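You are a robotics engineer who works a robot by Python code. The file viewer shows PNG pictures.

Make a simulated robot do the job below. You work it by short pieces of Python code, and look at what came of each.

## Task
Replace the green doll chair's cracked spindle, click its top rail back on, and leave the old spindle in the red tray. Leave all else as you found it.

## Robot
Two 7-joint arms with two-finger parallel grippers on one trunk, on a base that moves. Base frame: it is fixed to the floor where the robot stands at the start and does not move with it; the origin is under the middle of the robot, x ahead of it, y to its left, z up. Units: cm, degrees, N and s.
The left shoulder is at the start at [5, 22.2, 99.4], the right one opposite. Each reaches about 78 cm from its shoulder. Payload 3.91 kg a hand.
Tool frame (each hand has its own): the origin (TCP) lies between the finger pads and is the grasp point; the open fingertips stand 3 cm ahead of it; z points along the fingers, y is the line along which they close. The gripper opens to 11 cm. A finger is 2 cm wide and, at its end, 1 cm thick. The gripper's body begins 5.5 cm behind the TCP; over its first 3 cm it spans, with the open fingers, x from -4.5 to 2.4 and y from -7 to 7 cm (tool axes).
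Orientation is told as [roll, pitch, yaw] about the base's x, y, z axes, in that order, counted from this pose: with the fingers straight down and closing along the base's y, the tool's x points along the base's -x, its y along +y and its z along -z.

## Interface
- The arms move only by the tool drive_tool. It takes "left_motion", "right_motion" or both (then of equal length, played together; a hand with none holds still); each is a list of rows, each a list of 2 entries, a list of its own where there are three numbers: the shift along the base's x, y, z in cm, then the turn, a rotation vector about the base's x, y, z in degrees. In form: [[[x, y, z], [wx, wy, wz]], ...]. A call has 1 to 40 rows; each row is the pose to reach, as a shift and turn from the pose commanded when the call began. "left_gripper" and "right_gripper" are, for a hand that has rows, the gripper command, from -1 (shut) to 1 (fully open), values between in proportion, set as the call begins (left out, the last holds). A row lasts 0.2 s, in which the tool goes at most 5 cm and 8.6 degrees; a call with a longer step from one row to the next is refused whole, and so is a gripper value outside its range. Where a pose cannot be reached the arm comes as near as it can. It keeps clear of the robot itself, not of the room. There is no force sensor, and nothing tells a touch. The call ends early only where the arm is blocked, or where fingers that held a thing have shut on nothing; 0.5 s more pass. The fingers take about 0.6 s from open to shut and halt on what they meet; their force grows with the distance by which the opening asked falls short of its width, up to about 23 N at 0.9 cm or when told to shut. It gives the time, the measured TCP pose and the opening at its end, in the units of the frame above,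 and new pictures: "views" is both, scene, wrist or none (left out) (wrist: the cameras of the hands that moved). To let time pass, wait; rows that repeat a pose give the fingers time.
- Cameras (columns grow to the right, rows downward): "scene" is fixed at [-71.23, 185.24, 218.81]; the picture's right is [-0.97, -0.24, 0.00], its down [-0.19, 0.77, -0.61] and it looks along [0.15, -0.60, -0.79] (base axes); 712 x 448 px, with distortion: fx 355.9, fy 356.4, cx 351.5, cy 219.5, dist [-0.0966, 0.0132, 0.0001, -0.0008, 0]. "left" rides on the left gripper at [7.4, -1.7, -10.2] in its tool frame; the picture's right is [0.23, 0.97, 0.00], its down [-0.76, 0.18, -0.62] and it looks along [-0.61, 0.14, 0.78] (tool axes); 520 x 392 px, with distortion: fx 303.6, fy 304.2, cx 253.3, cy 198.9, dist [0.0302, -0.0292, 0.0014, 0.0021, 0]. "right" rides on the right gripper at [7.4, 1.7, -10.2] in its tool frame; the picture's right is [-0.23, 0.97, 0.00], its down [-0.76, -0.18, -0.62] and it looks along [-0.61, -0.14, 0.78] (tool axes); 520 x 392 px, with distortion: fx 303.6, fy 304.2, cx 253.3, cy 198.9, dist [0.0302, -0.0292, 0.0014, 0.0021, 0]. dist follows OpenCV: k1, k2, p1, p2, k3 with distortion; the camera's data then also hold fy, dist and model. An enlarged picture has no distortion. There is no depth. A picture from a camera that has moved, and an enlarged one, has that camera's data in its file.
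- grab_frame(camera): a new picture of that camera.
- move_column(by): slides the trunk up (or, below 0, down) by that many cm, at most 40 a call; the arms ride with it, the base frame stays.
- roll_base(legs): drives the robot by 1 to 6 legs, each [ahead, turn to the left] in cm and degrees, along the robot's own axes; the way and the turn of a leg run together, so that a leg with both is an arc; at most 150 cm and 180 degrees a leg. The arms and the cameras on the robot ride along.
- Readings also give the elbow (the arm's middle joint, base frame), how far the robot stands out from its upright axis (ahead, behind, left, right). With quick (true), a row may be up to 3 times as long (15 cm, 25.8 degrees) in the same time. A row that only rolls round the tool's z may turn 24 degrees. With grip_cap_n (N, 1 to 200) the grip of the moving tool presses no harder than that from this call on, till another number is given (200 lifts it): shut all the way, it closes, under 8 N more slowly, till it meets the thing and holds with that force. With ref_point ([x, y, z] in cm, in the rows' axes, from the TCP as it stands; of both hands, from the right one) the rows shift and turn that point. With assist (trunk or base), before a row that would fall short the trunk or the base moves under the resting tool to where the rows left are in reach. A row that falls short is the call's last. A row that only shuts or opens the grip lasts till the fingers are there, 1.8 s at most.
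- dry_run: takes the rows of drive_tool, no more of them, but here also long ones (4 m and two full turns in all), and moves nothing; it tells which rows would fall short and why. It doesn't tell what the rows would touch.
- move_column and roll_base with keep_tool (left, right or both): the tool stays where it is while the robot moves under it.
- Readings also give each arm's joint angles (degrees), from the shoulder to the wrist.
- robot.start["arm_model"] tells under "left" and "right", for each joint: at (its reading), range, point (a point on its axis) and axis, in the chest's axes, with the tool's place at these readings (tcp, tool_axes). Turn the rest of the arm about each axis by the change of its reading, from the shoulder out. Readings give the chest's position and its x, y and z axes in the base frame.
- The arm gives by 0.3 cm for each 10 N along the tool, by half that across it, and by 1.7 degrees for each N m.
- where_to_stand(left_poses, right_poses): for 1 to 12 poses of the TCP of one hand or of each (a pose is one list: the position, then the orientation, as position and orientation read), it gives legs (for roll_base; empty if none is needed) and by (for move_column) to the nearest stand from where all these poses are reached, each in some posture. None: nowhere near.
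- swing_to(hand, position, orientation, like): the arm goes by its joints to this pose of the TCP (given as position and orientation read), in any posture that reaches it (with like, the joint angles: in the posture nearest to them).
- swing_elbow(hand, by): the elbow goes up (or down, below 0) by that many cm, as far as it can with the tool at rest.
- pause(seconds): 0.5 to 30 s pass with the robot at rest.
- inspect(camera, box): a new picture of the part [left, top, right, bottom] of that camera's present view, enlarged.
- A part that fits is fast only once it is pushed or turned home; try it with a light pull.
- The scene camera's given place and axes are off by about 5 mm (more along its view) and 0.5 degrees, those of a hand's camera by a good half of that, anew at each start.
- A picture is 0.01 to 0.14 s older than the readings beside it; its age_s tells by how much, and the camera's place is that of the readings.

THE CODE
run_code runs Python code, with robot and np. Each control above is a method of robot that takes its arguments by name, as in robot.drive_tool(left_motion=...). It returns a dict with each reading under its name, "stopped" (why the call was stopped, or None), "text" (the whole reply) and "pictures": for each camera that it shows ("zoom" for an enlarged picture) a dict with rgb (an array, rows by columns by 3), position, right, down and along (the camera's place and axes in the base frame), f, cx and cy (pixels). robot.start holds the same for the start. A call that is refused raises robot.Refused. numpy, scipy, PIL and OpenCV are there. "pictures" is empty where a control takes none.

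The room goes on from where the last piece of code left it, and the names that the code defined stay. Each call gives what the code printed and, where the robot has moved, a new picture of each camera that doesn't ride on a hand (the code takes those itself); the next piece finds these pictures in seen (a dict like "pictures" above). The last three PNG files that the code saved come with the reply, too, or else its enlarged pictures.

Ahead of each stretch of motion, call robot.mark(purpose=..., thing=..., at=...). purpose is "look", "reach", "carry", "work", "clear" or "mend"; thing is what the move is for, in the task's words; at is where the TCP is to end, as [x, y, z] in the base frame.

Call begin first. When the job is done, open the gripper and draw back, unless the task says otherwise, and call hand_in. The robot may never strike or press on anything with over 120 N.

Request:
begin()

```text
The code runs in /workdir/runs/start0.
time: 0.0
left_position: [32.22, 24.28, 112.46]
left_orientation: [-0.1, 0.0, 0.1]
left_grip_width: 11.02
left_joint angles: [-10.7, 138.3, 47.5, 96.2, -36.9, 106.0, -139.9]
left_elbow: [10.46, 41.0, 122.14]
right_position: [39.78, -6.74, 110.55]
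right_orientation: [0.0, 0.0, 0.0]
right_grip_width: 11.02
right_joint angles: [125.5, 18.4, -81.5, 76.1, -59.2, 115.2, -112.7]
right_elbow: [28.15, -29.81, 116.22]
trunk travel left (down, up): [-23.6, 24.6]
robot x, y, heading: [0.06, 0.23, -0.1]
stands out: [44.3, 29.3, 48.4, 36.4]
chest position: [0.11, 0.0, 99.41]
chest axes: [[1.0, 0.0, 0.0], [0.0, 1.0, 0.0], [0.0, 0.0, 1.0]]
at 0 s; pictures: scene
```

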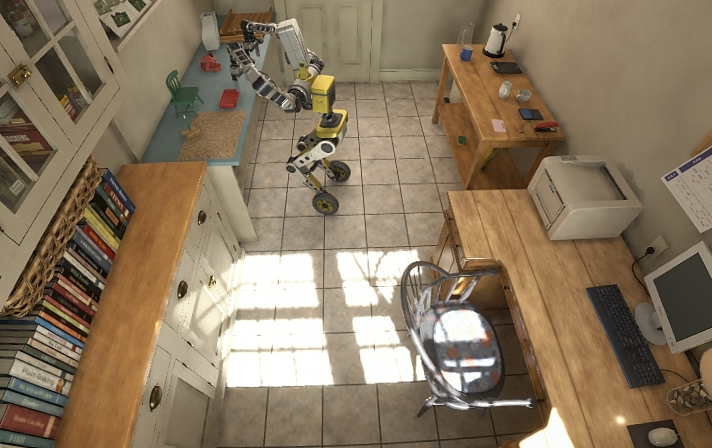

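```python
from PIL import Image
import numpy as np, json
print({k:(v if k not in('pictures',) else None) for k,v in robot.start.items()})
def sv(p,name,s=1):
    im=Image.fromarray(p['rgb'].astype(np.uint8))
    if s!=1: im=im.resize((int(im.width*s),int(im.height*s)),Image.LANCZOS)
    im.save(name)
z=robot.inspect(camera='scene',box=[140,40,280,170]); 
Z0=z['pictures']['zoom']
print(z['text'])
sv(Z0,'a.png')
l=robot.grab_frame(camera='left'); r=robot.grab_frame(camera='right')
L0=l['pictures']['left'];R0=r['pictures']['right']
sv(L0,'b.png',2);sv(R0,'c.png',2)
print({k:v for k,v in L0.items() if k!='rgb'})
print({k:v for k,v in Z0.items() if k!='rgb'})
```

```text
{'stopped': None, 'text': 'time: 0.0\nleft_position: [32.22, 24.28, 112.46]\nleft_orientation: [-0.1, 0.0, 0.1]\nleft_grip_width: 11.02\nleft_joint angles: [-10.7, 138.3, 47.5, 96.2, -36.9, 106.0, -139.9]\nleft_elbow: [10.46, 41.0, 122.14]\nright_position: [39.78, -6.74, 110.55]\nright_orientation: [0.0, 0.0, 0.0]\nright_grip_width: 11.02\nright_joint angles: [125.5, 18.4, -81.5, 76.1, -59.2, 115.2, -112.7]\nright_elbow: [28.15, -29.81, 116.22]\ntrunk travel left (down, up): [-23.6, 24.6]\nrobot x, y, heading: [0.06, 0.23, -0.1]\nstands out: [44.3, 29.3, 48.4, 36.4]\nchest position: [0.11, 0.0, 99.41]\nchest axes: [[1.0, 0.0, 0.0], [0.0, 1.0, 0.0], [0.0, 0.0, 1.0]]', 'time': 0.0, 'left_position': [32.22, 24.28, 112.46], 'left_orientation': [-0.1, 0.0, 0.1], 'left_grip_width': 11.02, 'left_joint angles': [-10.7, 138.3, 47.5, 96.2, -36.9, 106.0, -139.9], 'left_elbow': [10.46, 41.0, 122.14], 'right_position': [39.78, -6.74, 110.55], 'right_orientation': [0.0, 0.0, 0.0], 'right_grip_width': 11.02, 'right_joint angles': [125.5, 18.4, -81.5, 76.1, -59.2, 115.2, -112.7], 'right_elbow': [28.15, -29.81, 116.22], 'trunk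 travel left (down, up)': [-23.6, 24.6], 'robot x, y, heading': [0.06, 0.23, -0.1], 'stands out': [44.3, 29.3, 48.4, 36.4], 'chest position': [0.11, 0.0, 99.41], 'chest axes': [[1.0, 0.0, 0.0], [0.0, 1.0, 0.0], [0.0, 0.0, 1.0]], 'pictures': None, 'arm_model': {'left': {'at': [-10.7, 138.29, 47.53, 96.22, -36.92, 105.95, -139.86], 'range': [[-66.0, 170.0], [-23.0, 147.0], [-147.0, 147.0], [2.0, 144.0], [-164.0, 164.0], [-115.0, 115.0], [-172.0, 172.0]], 'point': [[5.0, 15.78, 0.0], [5.0, 22.22, 0.0], [6.24, 28.16, 6.55], [10.63, 40.92, 22.55], [17.85, 36.42, 26.62], [32.24, 24.28, 32.01], [32.24, 24.28, 26.51]], 'axis': [[0.0, -1.0, 0.0], [0.9826, 0.0, -0.1856], [-0.1386, -0.6653, -0.7336], [0.6415, 0.5041, -0.5783], [-0.7351, 0.6196, -0.2753], [0.6447, 0.7644, -0.0011], [0.0003, 0.0011, 1.0]], 'slides': [False, False, False, False, False, False, False], 'tcp': [32.24, 24.26, 13.01], 'tool_axes': [[-1.0, 0.0001, 0.0003], [0.0001, 1.0, -0.0011], [-0.0003, -0.0011, -1.0]]}, 'right': {'at': [125.51, 18.41, -81.49, 76.11, -59.25, 115.16, -112.65], 'range': [[-66.0, 170.0], [-23.0, 147.0], [-147.0, 147.0], [2.0, 144.0], [-164.0, 164.0], [-115.0, 115.0], [-172.0, 172.0]], 'point': [[5.0, -15.78, 0.0], [5.0, -22.22, 0.0], [11.9, -25.04, 4.92], [28.32, -29.74, 17.01], [32.95, -23.11, 21.85], [39.78, -6.75, 30.18], [39.78, -6.75, 24.68]], 'axis': [[0.0, -1.0, 0.0], [0.5809, 0.0, -0.814], [0.7723, -0.3157, 0.5512], [-0.6125, -0.1403, 0.7779], [0.3487, 0.8352, 0.4252], [-0.9228, 0.3852, 0.0002], [-0.0001, 0.0001, -1.0]], 'slides': [False, False, False, False, False, False, False], 'tcp': [39.78, -6.75, 11.18], 'tool_axes': [[-1.0, 0.0001, 0.0001], [0.0001, 1.0, 0.0001], [-0.0001, 0.0001, -1.0]]}}}
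3.19 times; it has an f, cx and cy of its own
{'position': array([ 24.78,  22.52, 122.59]), 'right': array([-2.272e-01,  9.739e-01,  2.000e-04]), 'down': array([0.7623, 0.1776, 0.6224]), 'along': array([ 0.606 ,  0.1415, -0.7827]), 'f': 303.6, 'cx': 253.3, 'cy': 198.9, 'fy': 304.2, 'dist': array([ 0.0302, -0.0292,  0.0014,  0.0021,  0.    ]), 'model': 'radial', 'age_s': 0.039}
{'position': array([-71.23, 185.24, 218.81]), 'right': array([-0.9697, -0.2445,  0.    ]), 'down': array([-0.1929,  0.7652, -0.6142]), 'along': array([ 0.1502, -0.5956, -0.7891]), 'f': 1135.3, 'cx': 828.7, 'cy': 607.6, 'age_s': 0.047}
at 0 s; pictures: a.png, b.png, c.png
```

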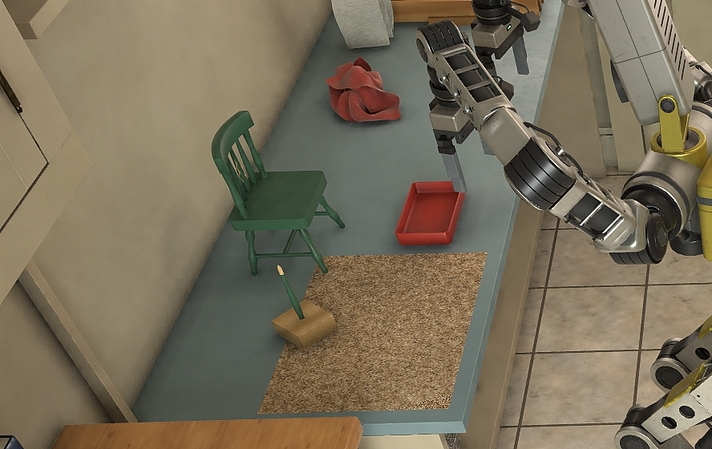

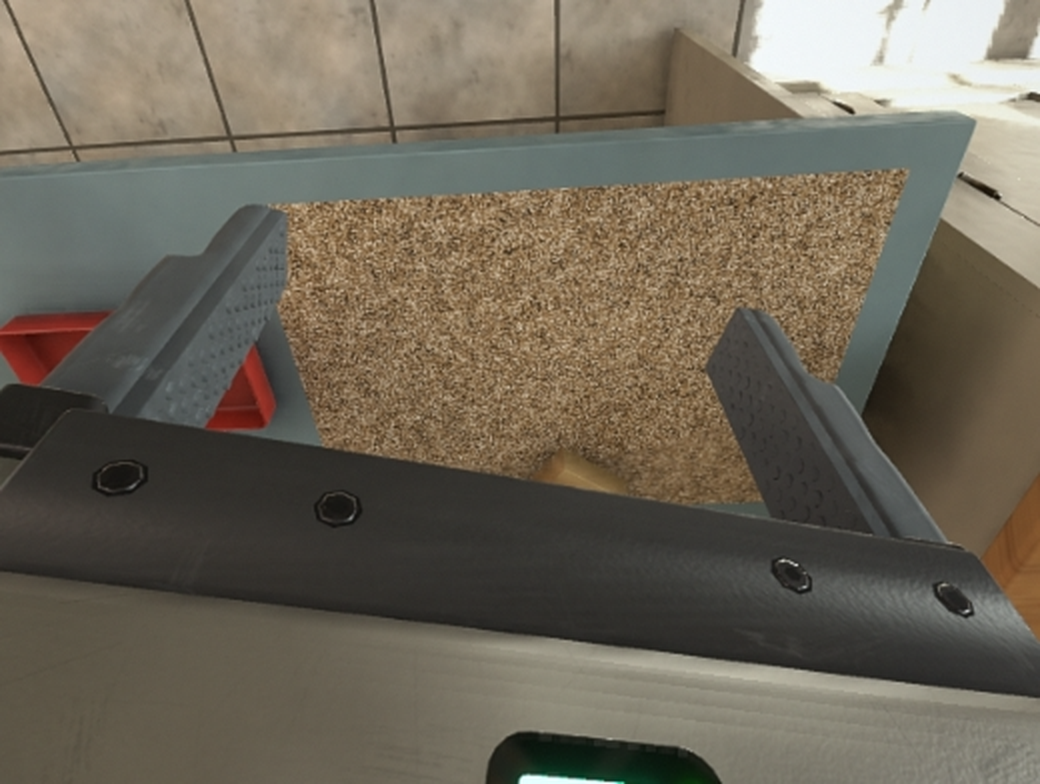

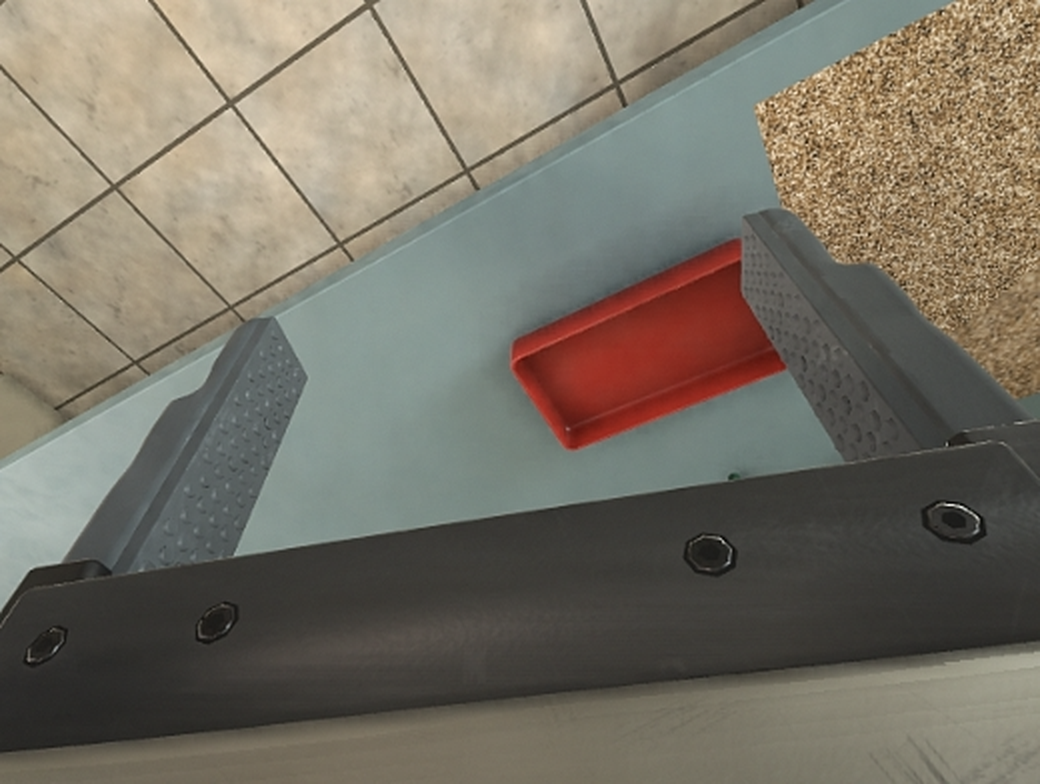

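```python
z=robot.inspect(camera='scene',box=[158,64,212,122]); Z1=z['pictures']['zoom']; print(z['text'],Z1['rgb'].shape)
sv(Z1,'a.png',2)
z=robot.inspect(camera='scene',box=[170,108,215,146]); Z2=z['pictures']['zoom']; print(z['text'])
sv(Z2,'b.png',2)
for Z in (Z1,Z2): print({k:v for k,v in Z.items() if k!='rgb'})
```

```text
7.09 times; it has an f, cx and cy of its own (449, 712, 3)
11.08 times; it has an f, cx and cy of its own
{'position': array([-71.23, 185.24, 218.81]), 'right': array([-0.9697, -0.2445,  0.    ]), 'down': array([-0.1929,  0.7652, -0.6142]), 'along': array([ 0.1502, -0.5956, -0.7891]), 'f': 2522.9, 'cx': 1580.3, 'cy': 1154.8, 'age_s': 0.047}
{'position': array([-71.23, 185.24, 218.81]), 'right': array([-0.9697, -0.2445,  0.    ]), 'down': array([-0.1929,  0.7652, -0.6142]), 'along': array([ 0.1502, -0.5956, -0.7891]), 'f': 3944.2, 'cx': 2166.7, 'cy': 1277.3, 'age_s': 0.047}
at 0 s; pictures: a.png, b.png
```

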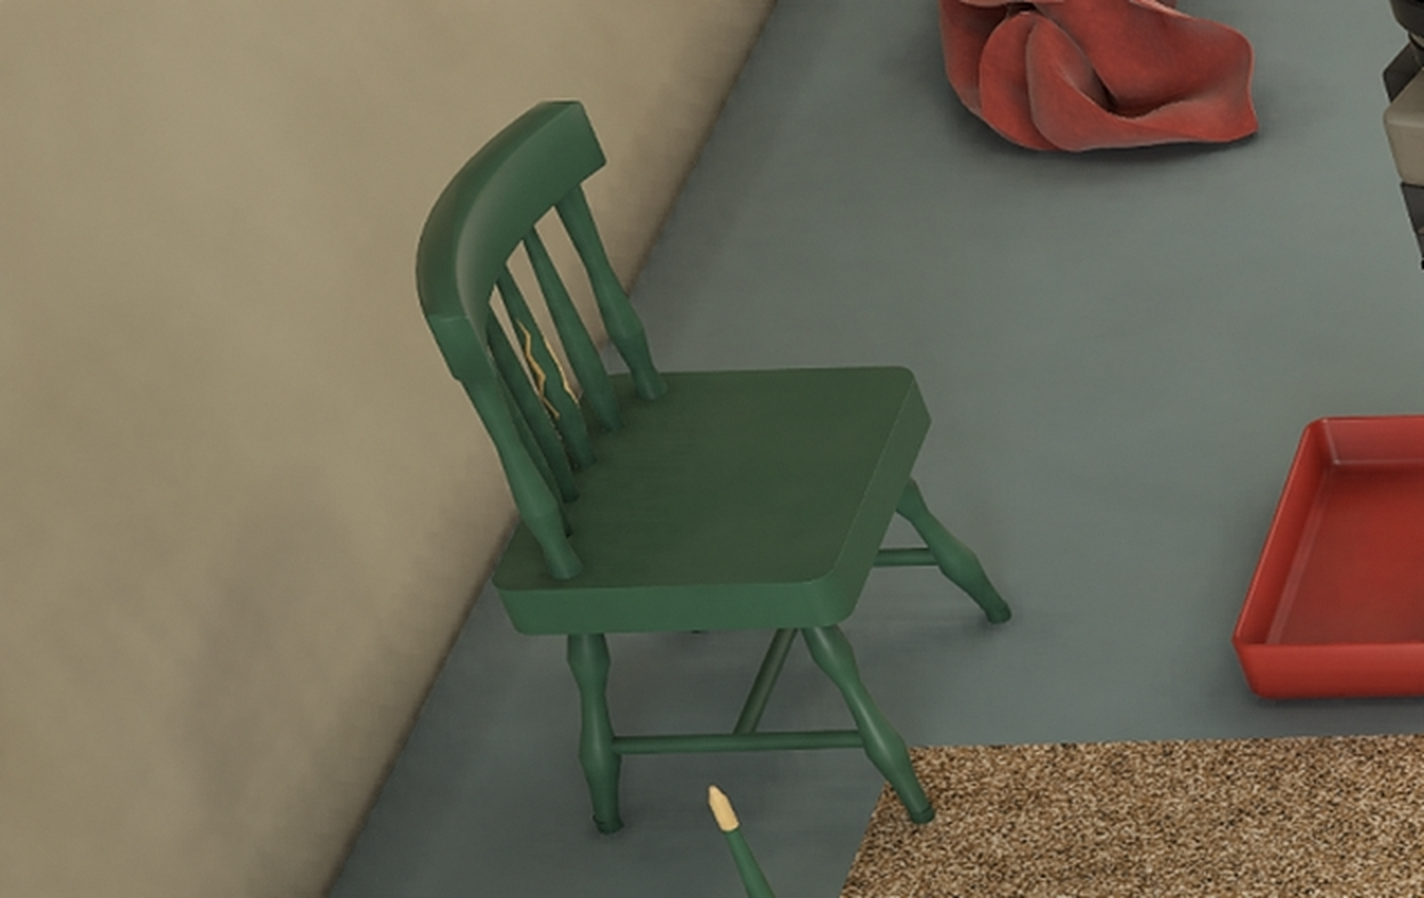

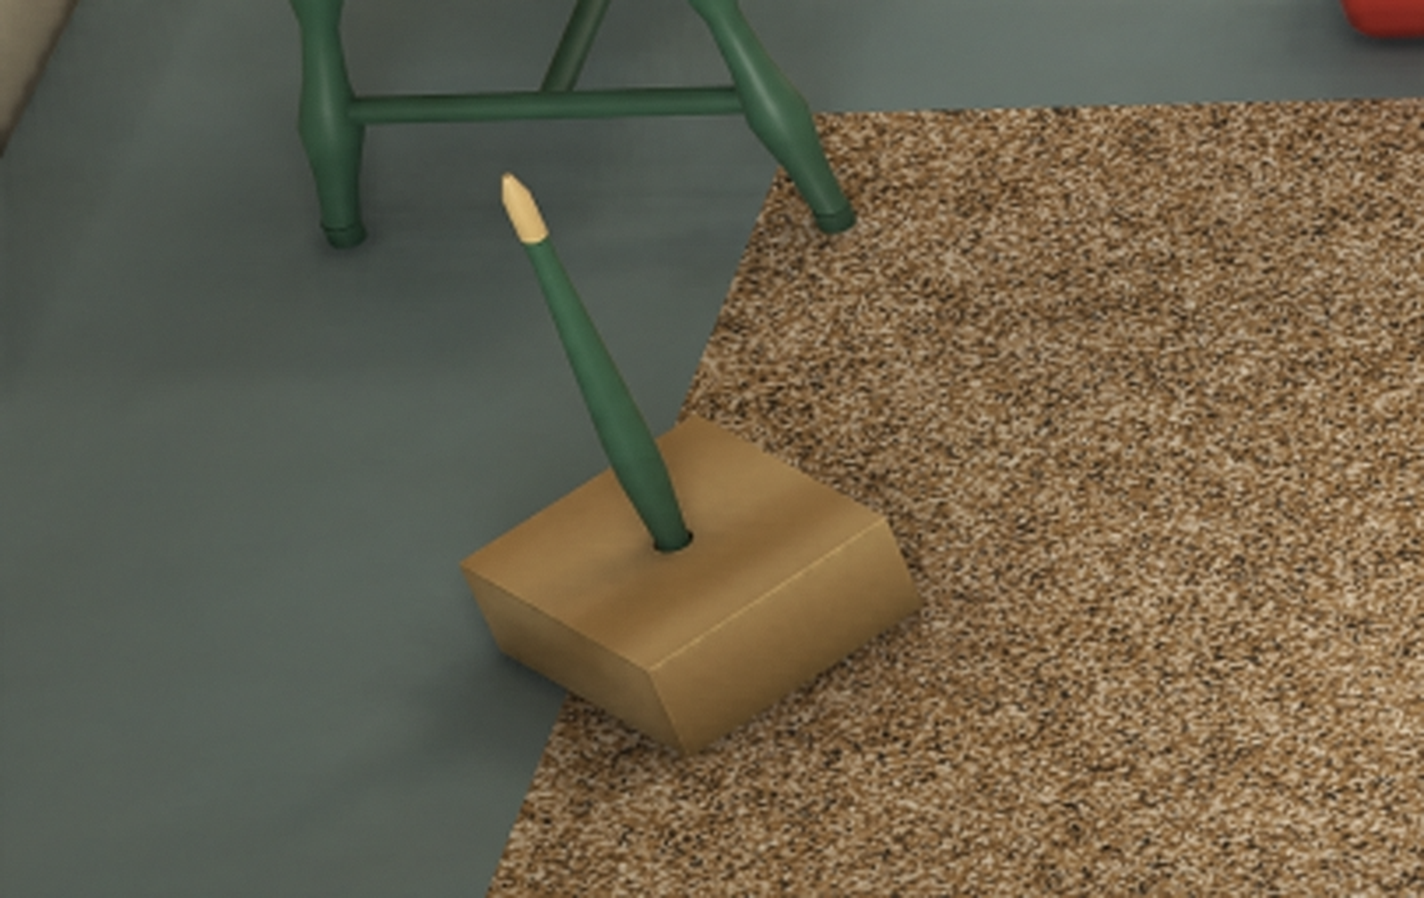

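```python
import cv2
from scipy.spatial.transform import Rotation as Rot
def K(p): return np.array([[p['f'],0,p['cx']],[0,p.get('fy',p['f']),p['cy']],[0,0,1.]])
def D(p): return np.array(p['dist'],float) if p.get('dist') is not None else np.zeros(5)
def A(p): return np.array([p['right'],p['down'],p['along']],float)
def ray(p,u,v,s=1):
    u=(u+0.5)/s-0.5; v=(v+0.5)/s-0.5
    n=cv2.undistortPoints(np.array([[[u,v]]],float),K(p),D(p))[0,0]
    d=A(p).T@np.array([n[0],n[1],1.]); return np.array(p['position'],float),d/np.linalg.norm(d)
def proj(p,X,s=1):
    X=np.atleast_2d(np.array(X,float)); c=(X-p['position'])@A(p).T
    uv=cv2.projectPoints(c,np.zeros(3),np.zeros(3),K(p),D(p))[0][:,0]
    return (uv+0.5)*s-0.5
def onz(r,z): o,d=r; return o+d*(z-o[2])/d[2]
def tri(*rs):
    M=np.zeros((3,3));b=np.zeros(3)
    for o,d in rs:
        P=np.eye(3)-np.outer(d,d);M+=P;b+=P@o
    X=np.linalg.solve(M,b)
    return X,[round(float(np.linalg.norm(np.cross(X-o,d))),2) for o,d in rs]
np.set_printoptions(precision=2,suppress=True)
# mat corner near robot, right side
print(tri(ray(Z0,487,252),ray(R0,756,104,2)))
print(tri(ray(Z0,487,252),ray(L0,268,205,2)))
print(tri(ray(R0,756,104,2),ray(L0,268,205,2)))
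print(tri(ray(Z0,450,408),ray(L0,909,169,2)))
print('table corner',tri(ray(Z0,465,421),ray(L0,975,121,2)))
print('tray',tri(ray(Z0,413,182),ray(R0,571,449,2)),tri(ray(Z0,466,181),ray(R0,512,362,2)))
print('block',tri(ray(Z2,884,518,2),ray(L0,562,455,2)))
```

```text
(array([45.33,  7.98, 79.89]), [0.35, 0.35])
(array([44.  , 10.15, 81.63]), [0.25, 0.25])
(array([45.84,  8.71, 77.11]), [0.01, 0.01])
(array([32.24, 52.75, 79.66]), [0.2, 0.2])
table corner (array([28.37, 55.09, 79.53]), [0.08, 0.08])
tray (array([69.2 , -7.87, 82.51]), [0.31, 0.31]) (array([ 58.4 , -10.72,  82.91]), [0.01, 0.01])
block (array([63.13, 36.67, 81.69]), [0.97, 0.97])
at 0 s; pictures: none, as the robot has not moved
```

```python
zt=79.5
for n,uv in dict(FL=(922,818),FR=(1000,617),BL=(609,828),BR=(697,626)).items(): print(n,onz(ray(Z1,*uv,2),zt))
for zs in (90,91,92,93,94):
    print(zs,[onz(ray(Z1,*uv,2),zs)[:2] for uv in [(828,581),(916,366),(488,589),(567,572),(650,392),(583,465)]])
for zs in (104,106,108,110):
    print(zs,[onz(ray(Z1,*uv,2),zs)[:2] for uv in [(448,318),(561,101)]])
print('block',[onz(ray(Z2,*uv,2),zt) for uv in [(500,650),(688,757),(921,604)]])
for zs in (82,83,84): print([onz(ray(Z2,*uv,2),zs) for uv in [(461,565),(650,671),(884,518),(696,416),(672,541)]])
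for zs in (94,95,96,97): print(onz(ray(Z2,507,175,2),zs))
```

```text
FL [74.98 21.64 79.5 ]
FR [79.37  6.59 79.5 ]
BL [88.36 25.79 79.5 ]
BR [92.89 10.75 79.5 ]
90 [array([76.74, 19.44]), array([81.72,  2.99]), array([90.94, 23.65]), array([88.28, 21.65]), array([92.47,  7.93]), array([92.19, 13.99])]
91 [array([75.59, 20.73]), array([80.53,  4.41]), array([89.68, 24.91]), array([87.04, 22.92]), array([91.2 ,  9.31]), array([90.92, 15.32])]
92 [array([74.44, 22.02]), array([79.34,  5.82]), array([88.42, 26.16]), array([85.8 , 24.19]), array([89.93, 10.69]), array([89.66, 16.65])]
93 [array([73.29, 23.31]), array([78.16,  7.24]), array([87.16, 27.42]), array([84.57, 25.46]), array([88.66, 12.06]), array([88.39, 17.98])]
94 [array([72.14, 24.59]), array([76.97,  8.65]), array([85.91, 28.67]), array([83.33, 26.73]), array([87.39, 13.44]), array([87.12, 19.31])]
104 [array([85.83, 24.3 ]), array([90.84,  7.66])]
106 [array([83.09, 27.1 ]), array([88.02, 10.75])]
108 [array([80.36, 29.91]), array([85.2 , 13.84])]
110 [array([77.62, 32.71]), array([82.37, 16.94])]
block [array([74.02, 41.41, 79.5 ]), array([66.63, 44.23, 79.5 ]), array([63.77, 36.77, 79.5 ])]
[array([74.38, 41.  , 82.  ]), array([67.01, 43.79, 82.  ]), array([64.19, 36.32, 82.  ]), array([71.55, 33.53, 82.  ]), array([69.33, 38.65, 82.  ])]
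[array([73.32, 42.05, 83.  ]), array([66.  , 44.83, 83.  ]), array([63.2 , 37.41, 83.  ]), array([70.5 , 34.64, 83.  ]), array([68.3 , 39.72, 83.  ])]
[array([72.25, 43.1 , 84.  ]), array([64.99, 45.86, 84.  ]), array([62.21, 38.5 , 84.  ]), array([69.46, 35.75, 84.  ]), array([67.27, 40.79, 84.  ])]
[69.09 38.92 94.  ]
[67.97 40.09 95.  ]
[66.85 41.26 96.  ]
[65.72 42.43 97.  ]
at 0 s; pictures: none, as the robot has not moved
```

```python
z=robot.inspect(camera='scene',box=[200,10,400,230]); Z3=z['pictures']['zoom']; print(z['text'])
sv(Z3,'a.png',2)
z=robot.inspect(camera='scene',box=[270,60,370,170]); Z4=z['pictures']['zoom']; print(z['text'])
sv(Z4,'b.png',2)
z=robot.inspect(camera='scene',box=[160,66,196,104]); Z5=z['pictures']['zoom']; print(z['text'])
sv(Z5,'c.png',2)
```

```text
1.94 times; it has an f, cx and cy of its own
3.95 times; it has an f, cx and cy of its own
10.68 times; it has an f, cx and cy of its own
at 0 s; pictures: a.png, b.png, c.png
```

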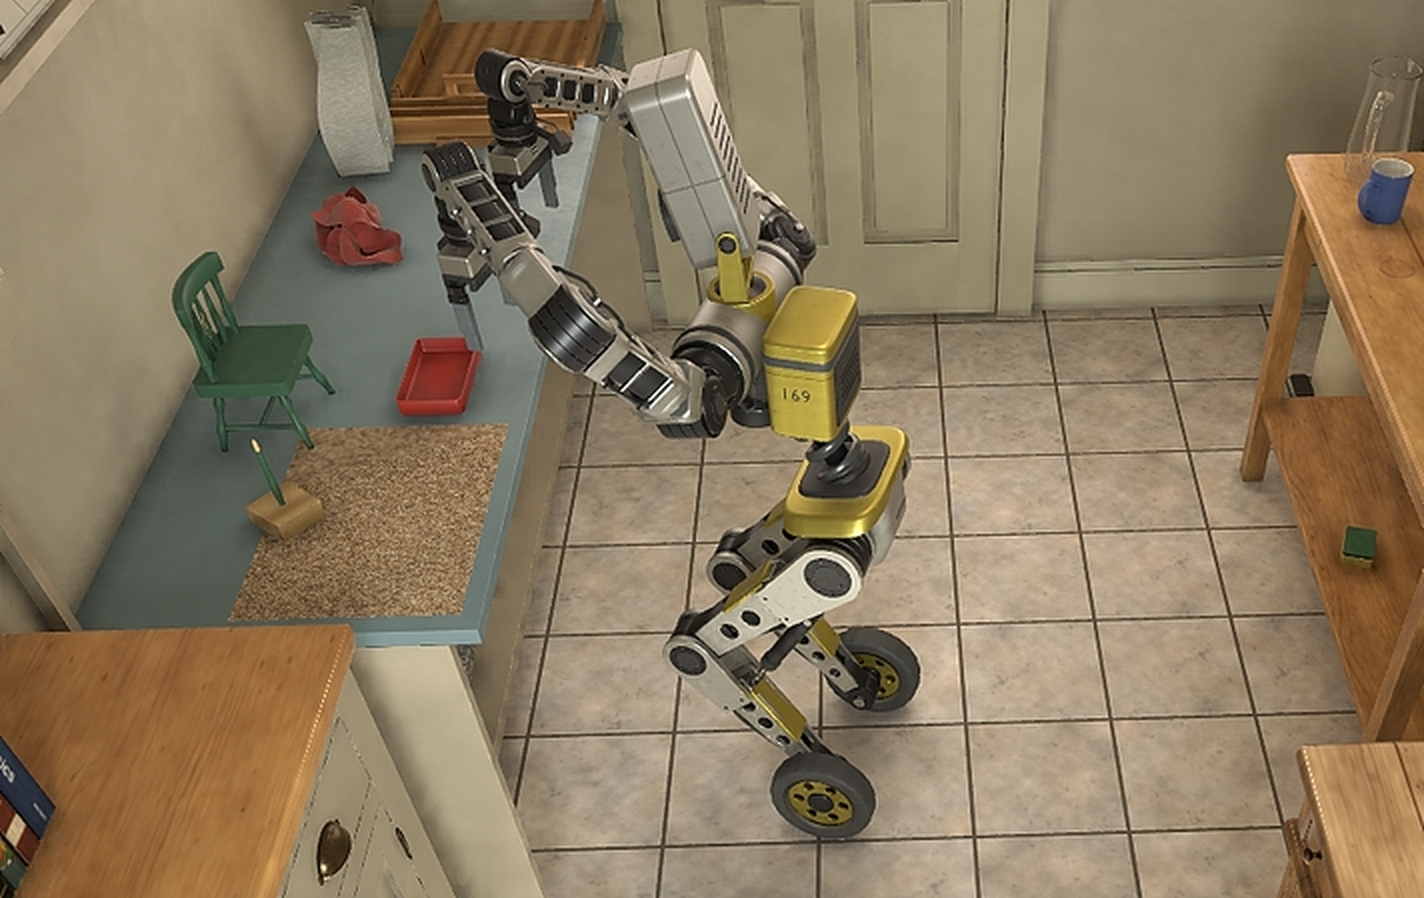

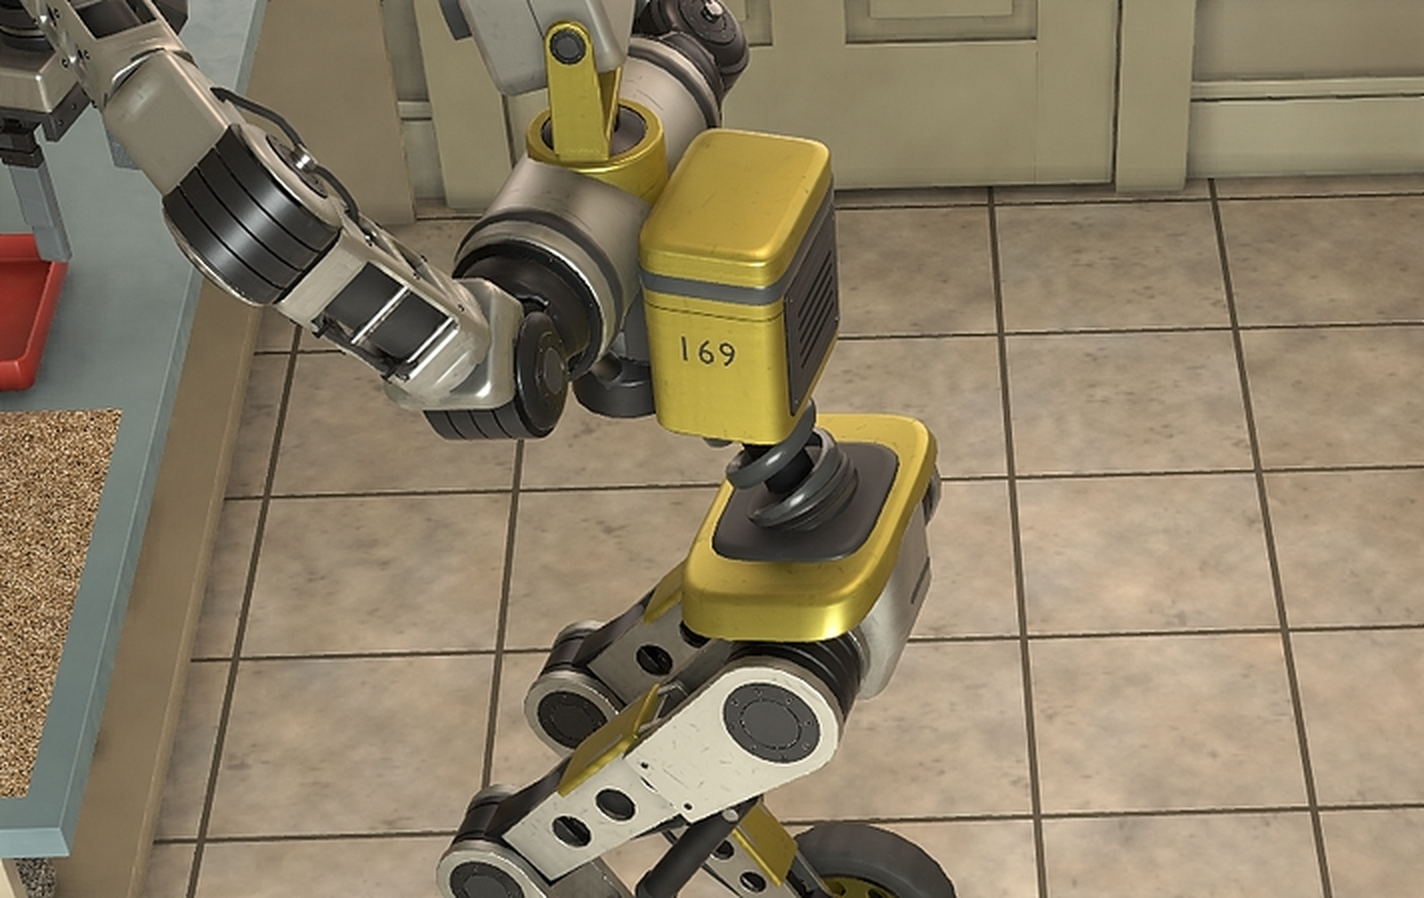

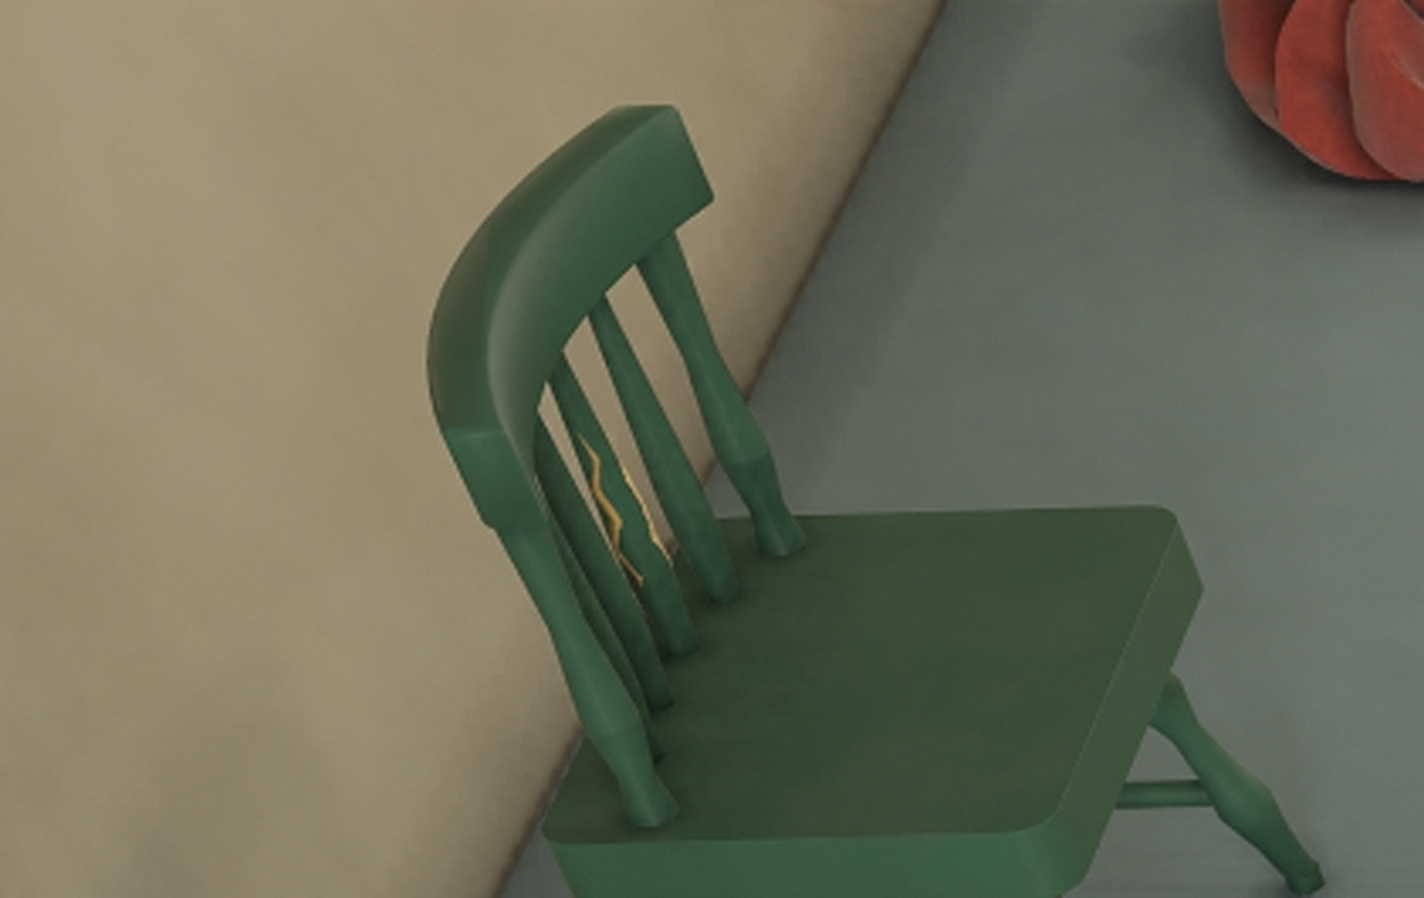

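```python
def onplane(r,nrm,c): o,d=r; nrm=np.array(nrm,float); return o+d*(c-o@nrm)/(d@nrm)
th=np.radians(16.8); Nn=np.array([np.cos(th),np.sin(th),0]); Tt=np.array([-np.sin(th),np.cos(th),0]); Zz=np.array([0,0,1.])
B=np.array([Nn,Tt,Zz])
def tb(X): return np.array(X,float)@B.T
def bt(x): return np.array(x,float)@B
print('wall',[tb(onz(ray(Z1,*uv,2),zt)) for uv in [(775,5),(650,255),(480,590),(330,890)]])
print('under',[tb(onz(ray(Z3,*uv,2),0)) for uv in [(572,390),(540,560),(503,735)]])
print('edge',[tb(onz(ray(Z3,*uv,2),zt)) for uv in [(478,630),(530,400),(590,140)]])
print('panel',tb(onz(ray(L0,678,29,2),0)))
for n,uv,y in [('lid front',(712,505),0),('lid back',(905,500),0),('chest bottom front',(576,385),0),('spring',(728,470),0),('neck front',(528,140),0),('hip',(770,722),22),('knee',(485,880),22),('knee front',(438,880),22),('rknee',(575,718),-12)]:
    print(n,onplane(ray(Z4,*uv,2),[0,1,0],y))
print('wheel',onz(ray(Z3,821,802,2),10),onz(ray(Z3,870,685,2),10))
print('tray rim',[tb(onz(ray(Z0,*uv),82.6)) for uv in [(413,182),(466,181),(451,233),(395,234)]])
print('rag',tb(onz(ray(Z0,365,110),82)), 'vase',tb(onz(ray(Z3,360,172,2),zt)), tb(onplane(ray(Z3,335,15,2),Tt,tb(onz(ray(Z3,360,172,2),zt))[1]-3)))
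print('chair',[tb(onz(ray(Z1,*uv,2),zt)) for uv in [(922,818),(1000,617),(609,828),(697,626)]])
for zs in (91.5,92): print([tb(onz(ray(Z5,*uv,2),zs)) for uv in [(781,541),(721,593),(679,647),(657,701),(648,757),(651,812)]])
```

```text
wall [array([102.43, -74.82,  79.5 ]), array([102.69, -49.62,  79.5 ]), array([103.1, -20. ,  79.5]), array([103.33,   3.19,  79.5 ])]
under [array([  65.76, -137.49,    0.  ]), array([ 65.71, -67.02,   0.  ]), array([66.55, -9.65, -0.  ])]
edge [array([43.65, 44.52, 79.5 ]), array([ 43.44, -12.98,  79.5 ]), array([  42.83, -108.05,   79.5 ])]
panel [47.97 42.83  0.  ]
lid front [-2.46  0.   73.44]
lid back [-19.26  -0.    76.97]
chest bottom front [ 8.41  0.   83.21]
spring [-4.13  0.   77.21]
neck front [  9.79   0.   104.35]
hip [-13.94  22.    70.7 ]
knee [13.38 22.   47.12]
knee front [17.91 22.   46.06]
rknee [ 18.11 -12.    36.13]
wheel [-8.38 19.29 10.  ] [ -9.08 -14.33  10.  ]
tray rim [array([ 64.26, -27.78,  82.6 ]), array([ 52.95, -27.64,  82.6 ]), array([53.16, -8.58, 82.6 ]), array([64.54, -8.76, 82.6 ])]
rag [ 81.05 -59.43  82.  ] vase [ 89.14 -96.04  79.5 ] [ 85.41 -99.04 108.11]
chair [array([78.03, -0.95, 79.5 ]), array([ 77.89, -16.63,  79.5 ]), array([92.05, -0.85, 79.5 ]), array([ 92.03, -16.55,  79.5 ])]
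[array([ 89.59, -16.75,  91.5 ]), array([ 90.65, -14.  ,  91.5 ]), array([ 91.14, -11.15,  91.5 ]), array([91.04, -8.32, 91.5 ]), array([90.53, -5.42, 91.5 ]), array([89.69, -2.59, 91.5 ])]
[array([ 89.18, -15.91,  92.  ]), array([ 90.24, -13.17,  92.  ]), array([ 90.73, -10.33,  92.  ]), array([90.62, -7.51, 92.  ]), array([90.11, -4.62, 92.  ]), array([89.28, -1.8 , 92.  ])]
at 0 s; pictures: none, as the robot has not moved
```

```python
from scipy.optimize import least_squares
AM=robot.start['arm_model']
R00=np.array([[-1,0,0],[0,1,0],[0,0,-1.]]).T
def fk(h,q):
    m=AM[h]; R=np.eye(3); t=np.zeros(3); pts=[]
    for i in range(7):
        p=np.array(m['point'][i]); a=np.array(m['axis'][i]); a=a/np.linalg.norm(a)
        pts.append(R@p+t)
        Ri=Rot.from_rotvec(a*np.radians(q[i]-m['at'][i])).as_matrix()
        t=R@(p-Ri@p)+t; R=R@Ri
    return R@np.array(m['tcp'])+t, R@np.array(m['tool_axes']).T, np.array(pts)
def ik(h,p,Rm,q0,w=0.003):
    rg=np.array(AM[h]['range'])
    def f(q):
        P,R,_=fk(h,q)
        return np.r_[P-p,20*Rot.from_matrix(R@Rm.T).as_rotvec(),w*(q-q0)]
    s=least_squares(f,np.clip(q0,rg[:,0]+2.1,rg[:,1]-2.1),bounds=(rg[:,0]+2,rg[:,1]-2))
    return s.x,np.linalg.norm(s.fun[:6])
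def o2R(o): return Rot.from_euler('xyz',o,degrees=True).as_matrix()@R00
def R2o(R): return Rot.from_matrix(R@R00.T).as_euler('xyz',degrees=True)
def mkR(z,y):
    z=np.array(z,float);z/=np.linalg.norm(z);y=np.array(y,float);y=y-z*(y@z);y/=np.linalg.norm(y)
    return np.array([np.cross(y,z),y,z]).T
# rail corners: near end (t~0), far end
for zr in (104.5,105,105.5):
    print(zr,[tb(onz(ray(Z5,*uv,2),zr)) for uv in [(443,432),(503,431),(620,106),(674,105)]])
print('far end front bottom',tb(onplane(ray(Z5,715,198,2),Tt,-17.4)),'top',tb(onplane(ray(Z5,674,105,2),Tt,-17.4)))
print('near end back bottom',tb(onplane(ray(Z5,487,526,2),Tt,-0.2)),'top',tb(onplane(ray(Z5,443,432,2),Tt,-0.2)))
print('seat',[tb(onz(ray(Z5,*uv,2),92)) for uv in [(1180,505),(1048,829),(533,842),(720,520)]])
print('spare',tb(onz(ray(Z2,672,541,2),82.4)),[tb(onz(ray(Z2,507,175,2),z)) for z in (94,94.3)],tb(onplane(ray(Z2,536,236,2),Tt,17.5)),tb(onplane(ray(Z2,637,460,2),Tt,17.5)))
```

```text
104.5 [array([ 89.63,  -0.73, 104.5 ]), array([ 87.99,  -0.71, 104.5 ]), array([ 89.45, -17.98, 104.5 ]), array([ 87.91, -17.96, 104.5 ])]
105 [array([ 89.17,   0.14, 105.  ]), array([ 87.55,   0.16, 105.  ]), array([ 89.  , -17.03, 105.  ]), array([ 87.46, -17.02, 105.  ])]
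105.5 [array([ 88.72,   1.01, 105.5 ]), array([ 87.1 ,   1.03, 105.5 ]), array([ 88.54, -16.09, 105.5 ]), array([ 87.01, -16.07, 105.5 ])]
far end front bottom [ 87.59 -17.4  101.97] top [ 87.64 -17.4  104.8 ]
near end back bottom [ 89.33  -0.2  101.99] top [ 89.35  -0.2  104.81]
seat [array([ 77.65, -17.34,  92.  ]), array([77.62, -0.41, 92.  ]), array([92.27, -0.44, 92.  ]), array([ 91.31, -17.15,  92.  ])]
spare [77.27 17.49 82.4 ] [array([77.39, 17.28, 94.  ]), array([77.17, 17.72, 94.3 ])] [77.24 17.5  92.26] [77.23 17.5  85.09]
at 0 s; pictures: none, as the robot has not moved
```

```python
z=robot.inspect(camera='left',box=[0,90,180,220]); F=z['pictures']['zoom']; print(z['text']); sv(F,'a.png',2)
z=robot.inspect(camera='left',box=[330,140,510,280]); F2=z['pictures']['zoom']; print(z['text']); sv(F2,'b.png',2)
z=robot.inspect(camera='scene',box=[215,15,285,85]); G=z['pictures']['zoom']; print(z['text']); sv(G,'c.png',2)
```

```text
2.88 times; it has an f, cx and cy of its own
2.81 times; it has an f, cx and cy of its own
5.79 times; it has an f, cx and cy of its own
at 0 s; pictures: a.png, b.png, c.png
```

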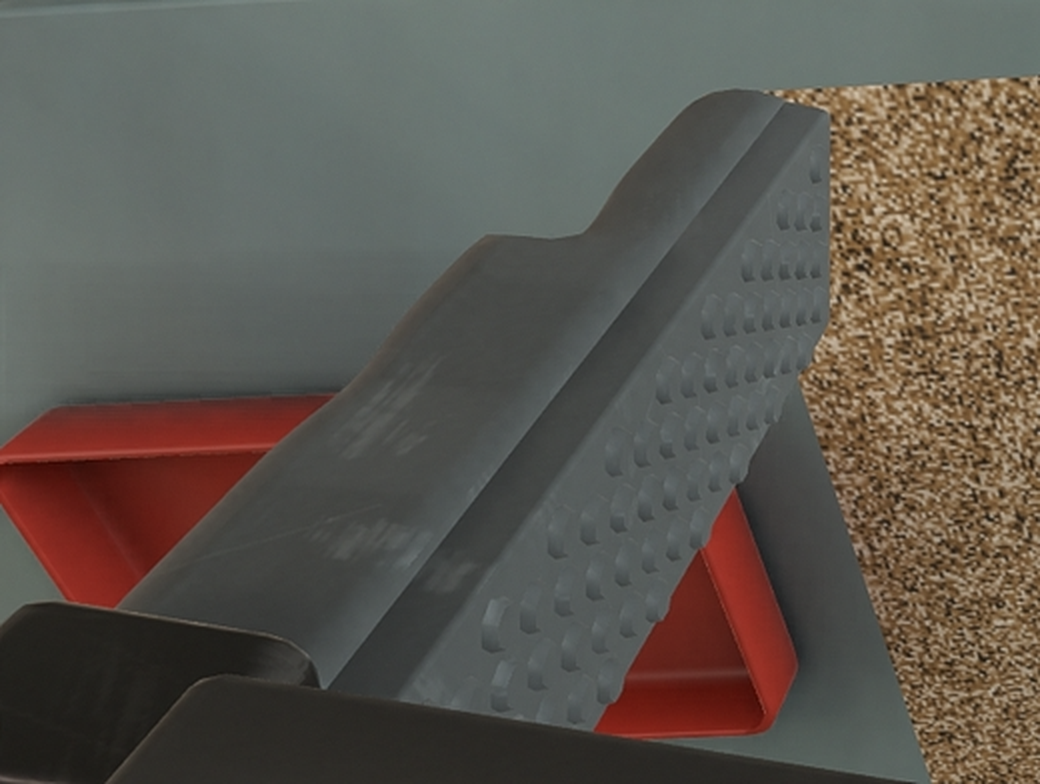

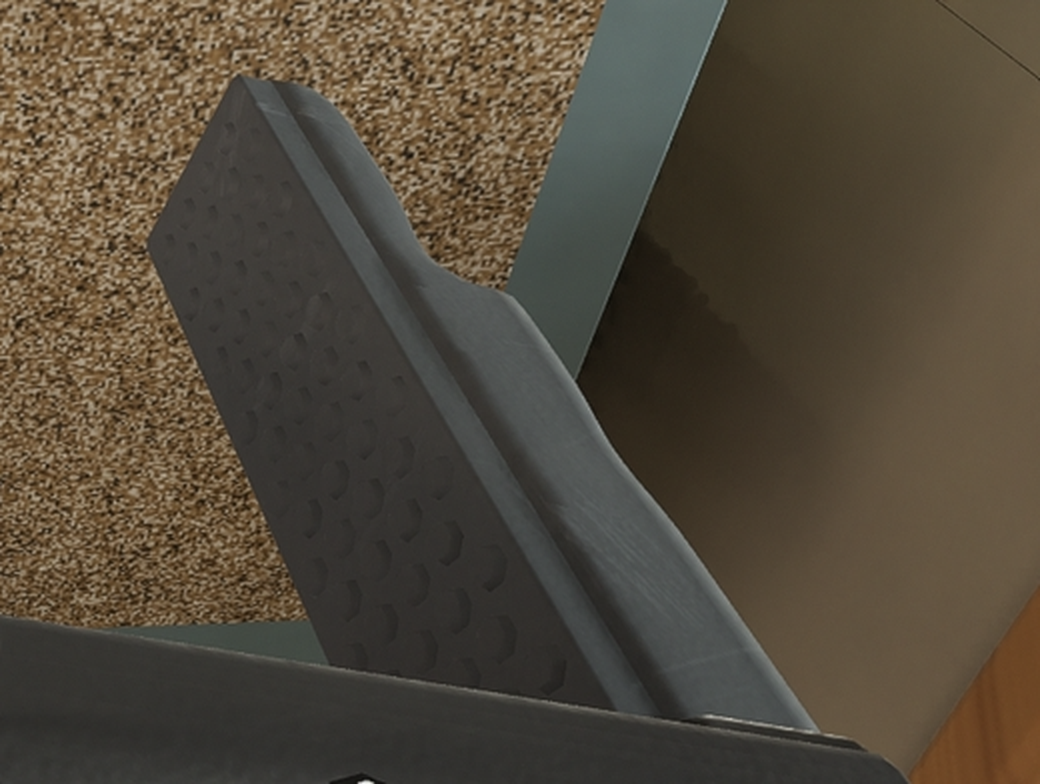

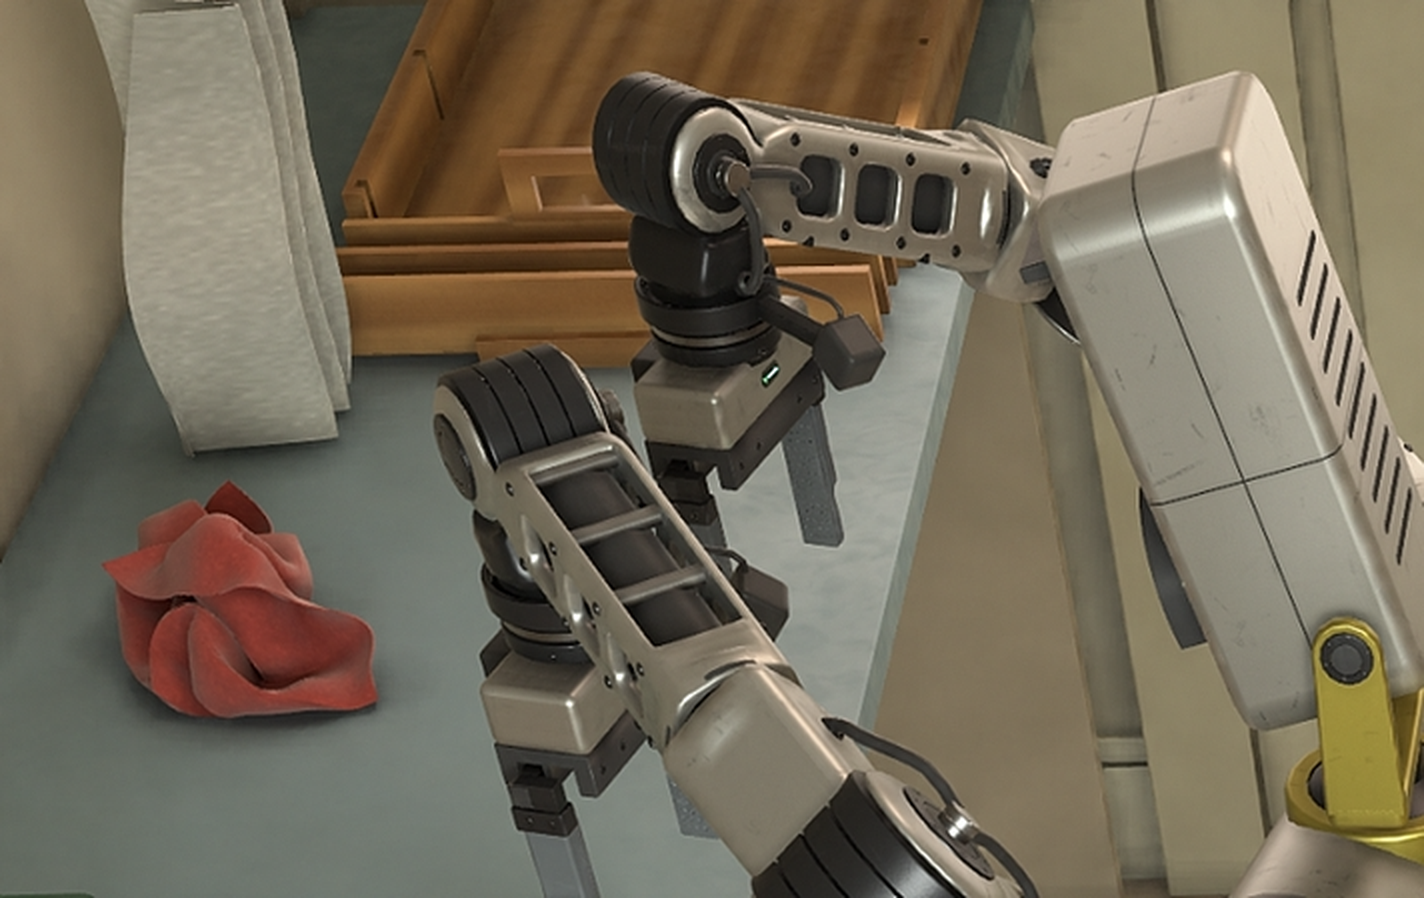

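```python
S=dict(robot.start)
def upd(r,show=True):
    for k,v in r.items():
        if k!='pictures': S[k]=v
    if show:
        print('stopped:',r['stopped'],'t',r.get('time'))
        for h in('left','right'):
            print(h,'tb',tb(S[h+'_position']),'o',S[h+'_orientation'],'w',S[h+'_grip_width'],'q',S[h+'_joint angles'],'elb',tb(S[h+'_elbow']))
        print('chest',tb(S['chest position']),S['robot x, y, heading'])
    return r
robot.mark(purpose='reach',thing='top rail of the green doll chair',at=bt([90.7,-8.8,104.8]).round(1).tolist())
r=upd(robot.move_column(by=18,keep_tool='both'))
print(r['text'])
z=robot.inspect(camera='scene',box=[200,10,400,230]); Z6=z['pictures']['zoom']; sv(Z6,'a.png',2)
```

```text
stopped: None t 3.4
left tb [ 37.86  13.92 112.43] o [-0.1, 0.0, 0.1] w 11.02 q [-18.5, 127.5, 37.1, 124.7, -53.3, 80.5, -130.2] elb [ 25.2   39.5  135.08]
right tb [ 36.02 -17.96 110.59] o [0.0, 0.0, 0.0] w 11.02 q [109.4, 27.1, -90.2, 102.0, -71.2, 94.8, -104.3] elb [ 19.5  -41.61 126.4 ]
chest [  0.03   0.03 117.38] [0.06, 0.23, -0.1]
time: 3.4
left_position: [32.22, 24.27, 112.43]
left_orientation: [-0.1, 0.0, 0.1]
left_grip_width: 11.02
left_joint angles: [-18.5, 127.5, 37.1, 124.7, -53.3, 80.5, -130.2]
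left_elbow: [12.71, 45.1, 135.08]
right_position: [39.67, -6.78, 110.59]
right_orientation: [0.0, 0.0, 0.0]
right_grip_width: 11.02
right_joint angles: [109.4, 27.1, -90.2, 102.0, -71.2, 94.8, -104.3]
right_elbow: [30.7, -34.2, 126.4]
trunk travel left (down, up): [-41.6, 6.6]
robot x, y, heading: [0.06, 0.23, -0.1]
stands out: [44.3, 29.3, 52.4, 39.5]
chest position: [0.02, 0.04, 117.38]
chest axes: [[1.0, 0.0, 0.0], [0.0, 1.0, 0.0], [0.0, 0.0, 1.0]]
at 3 s; pictures: scene, a.png
```

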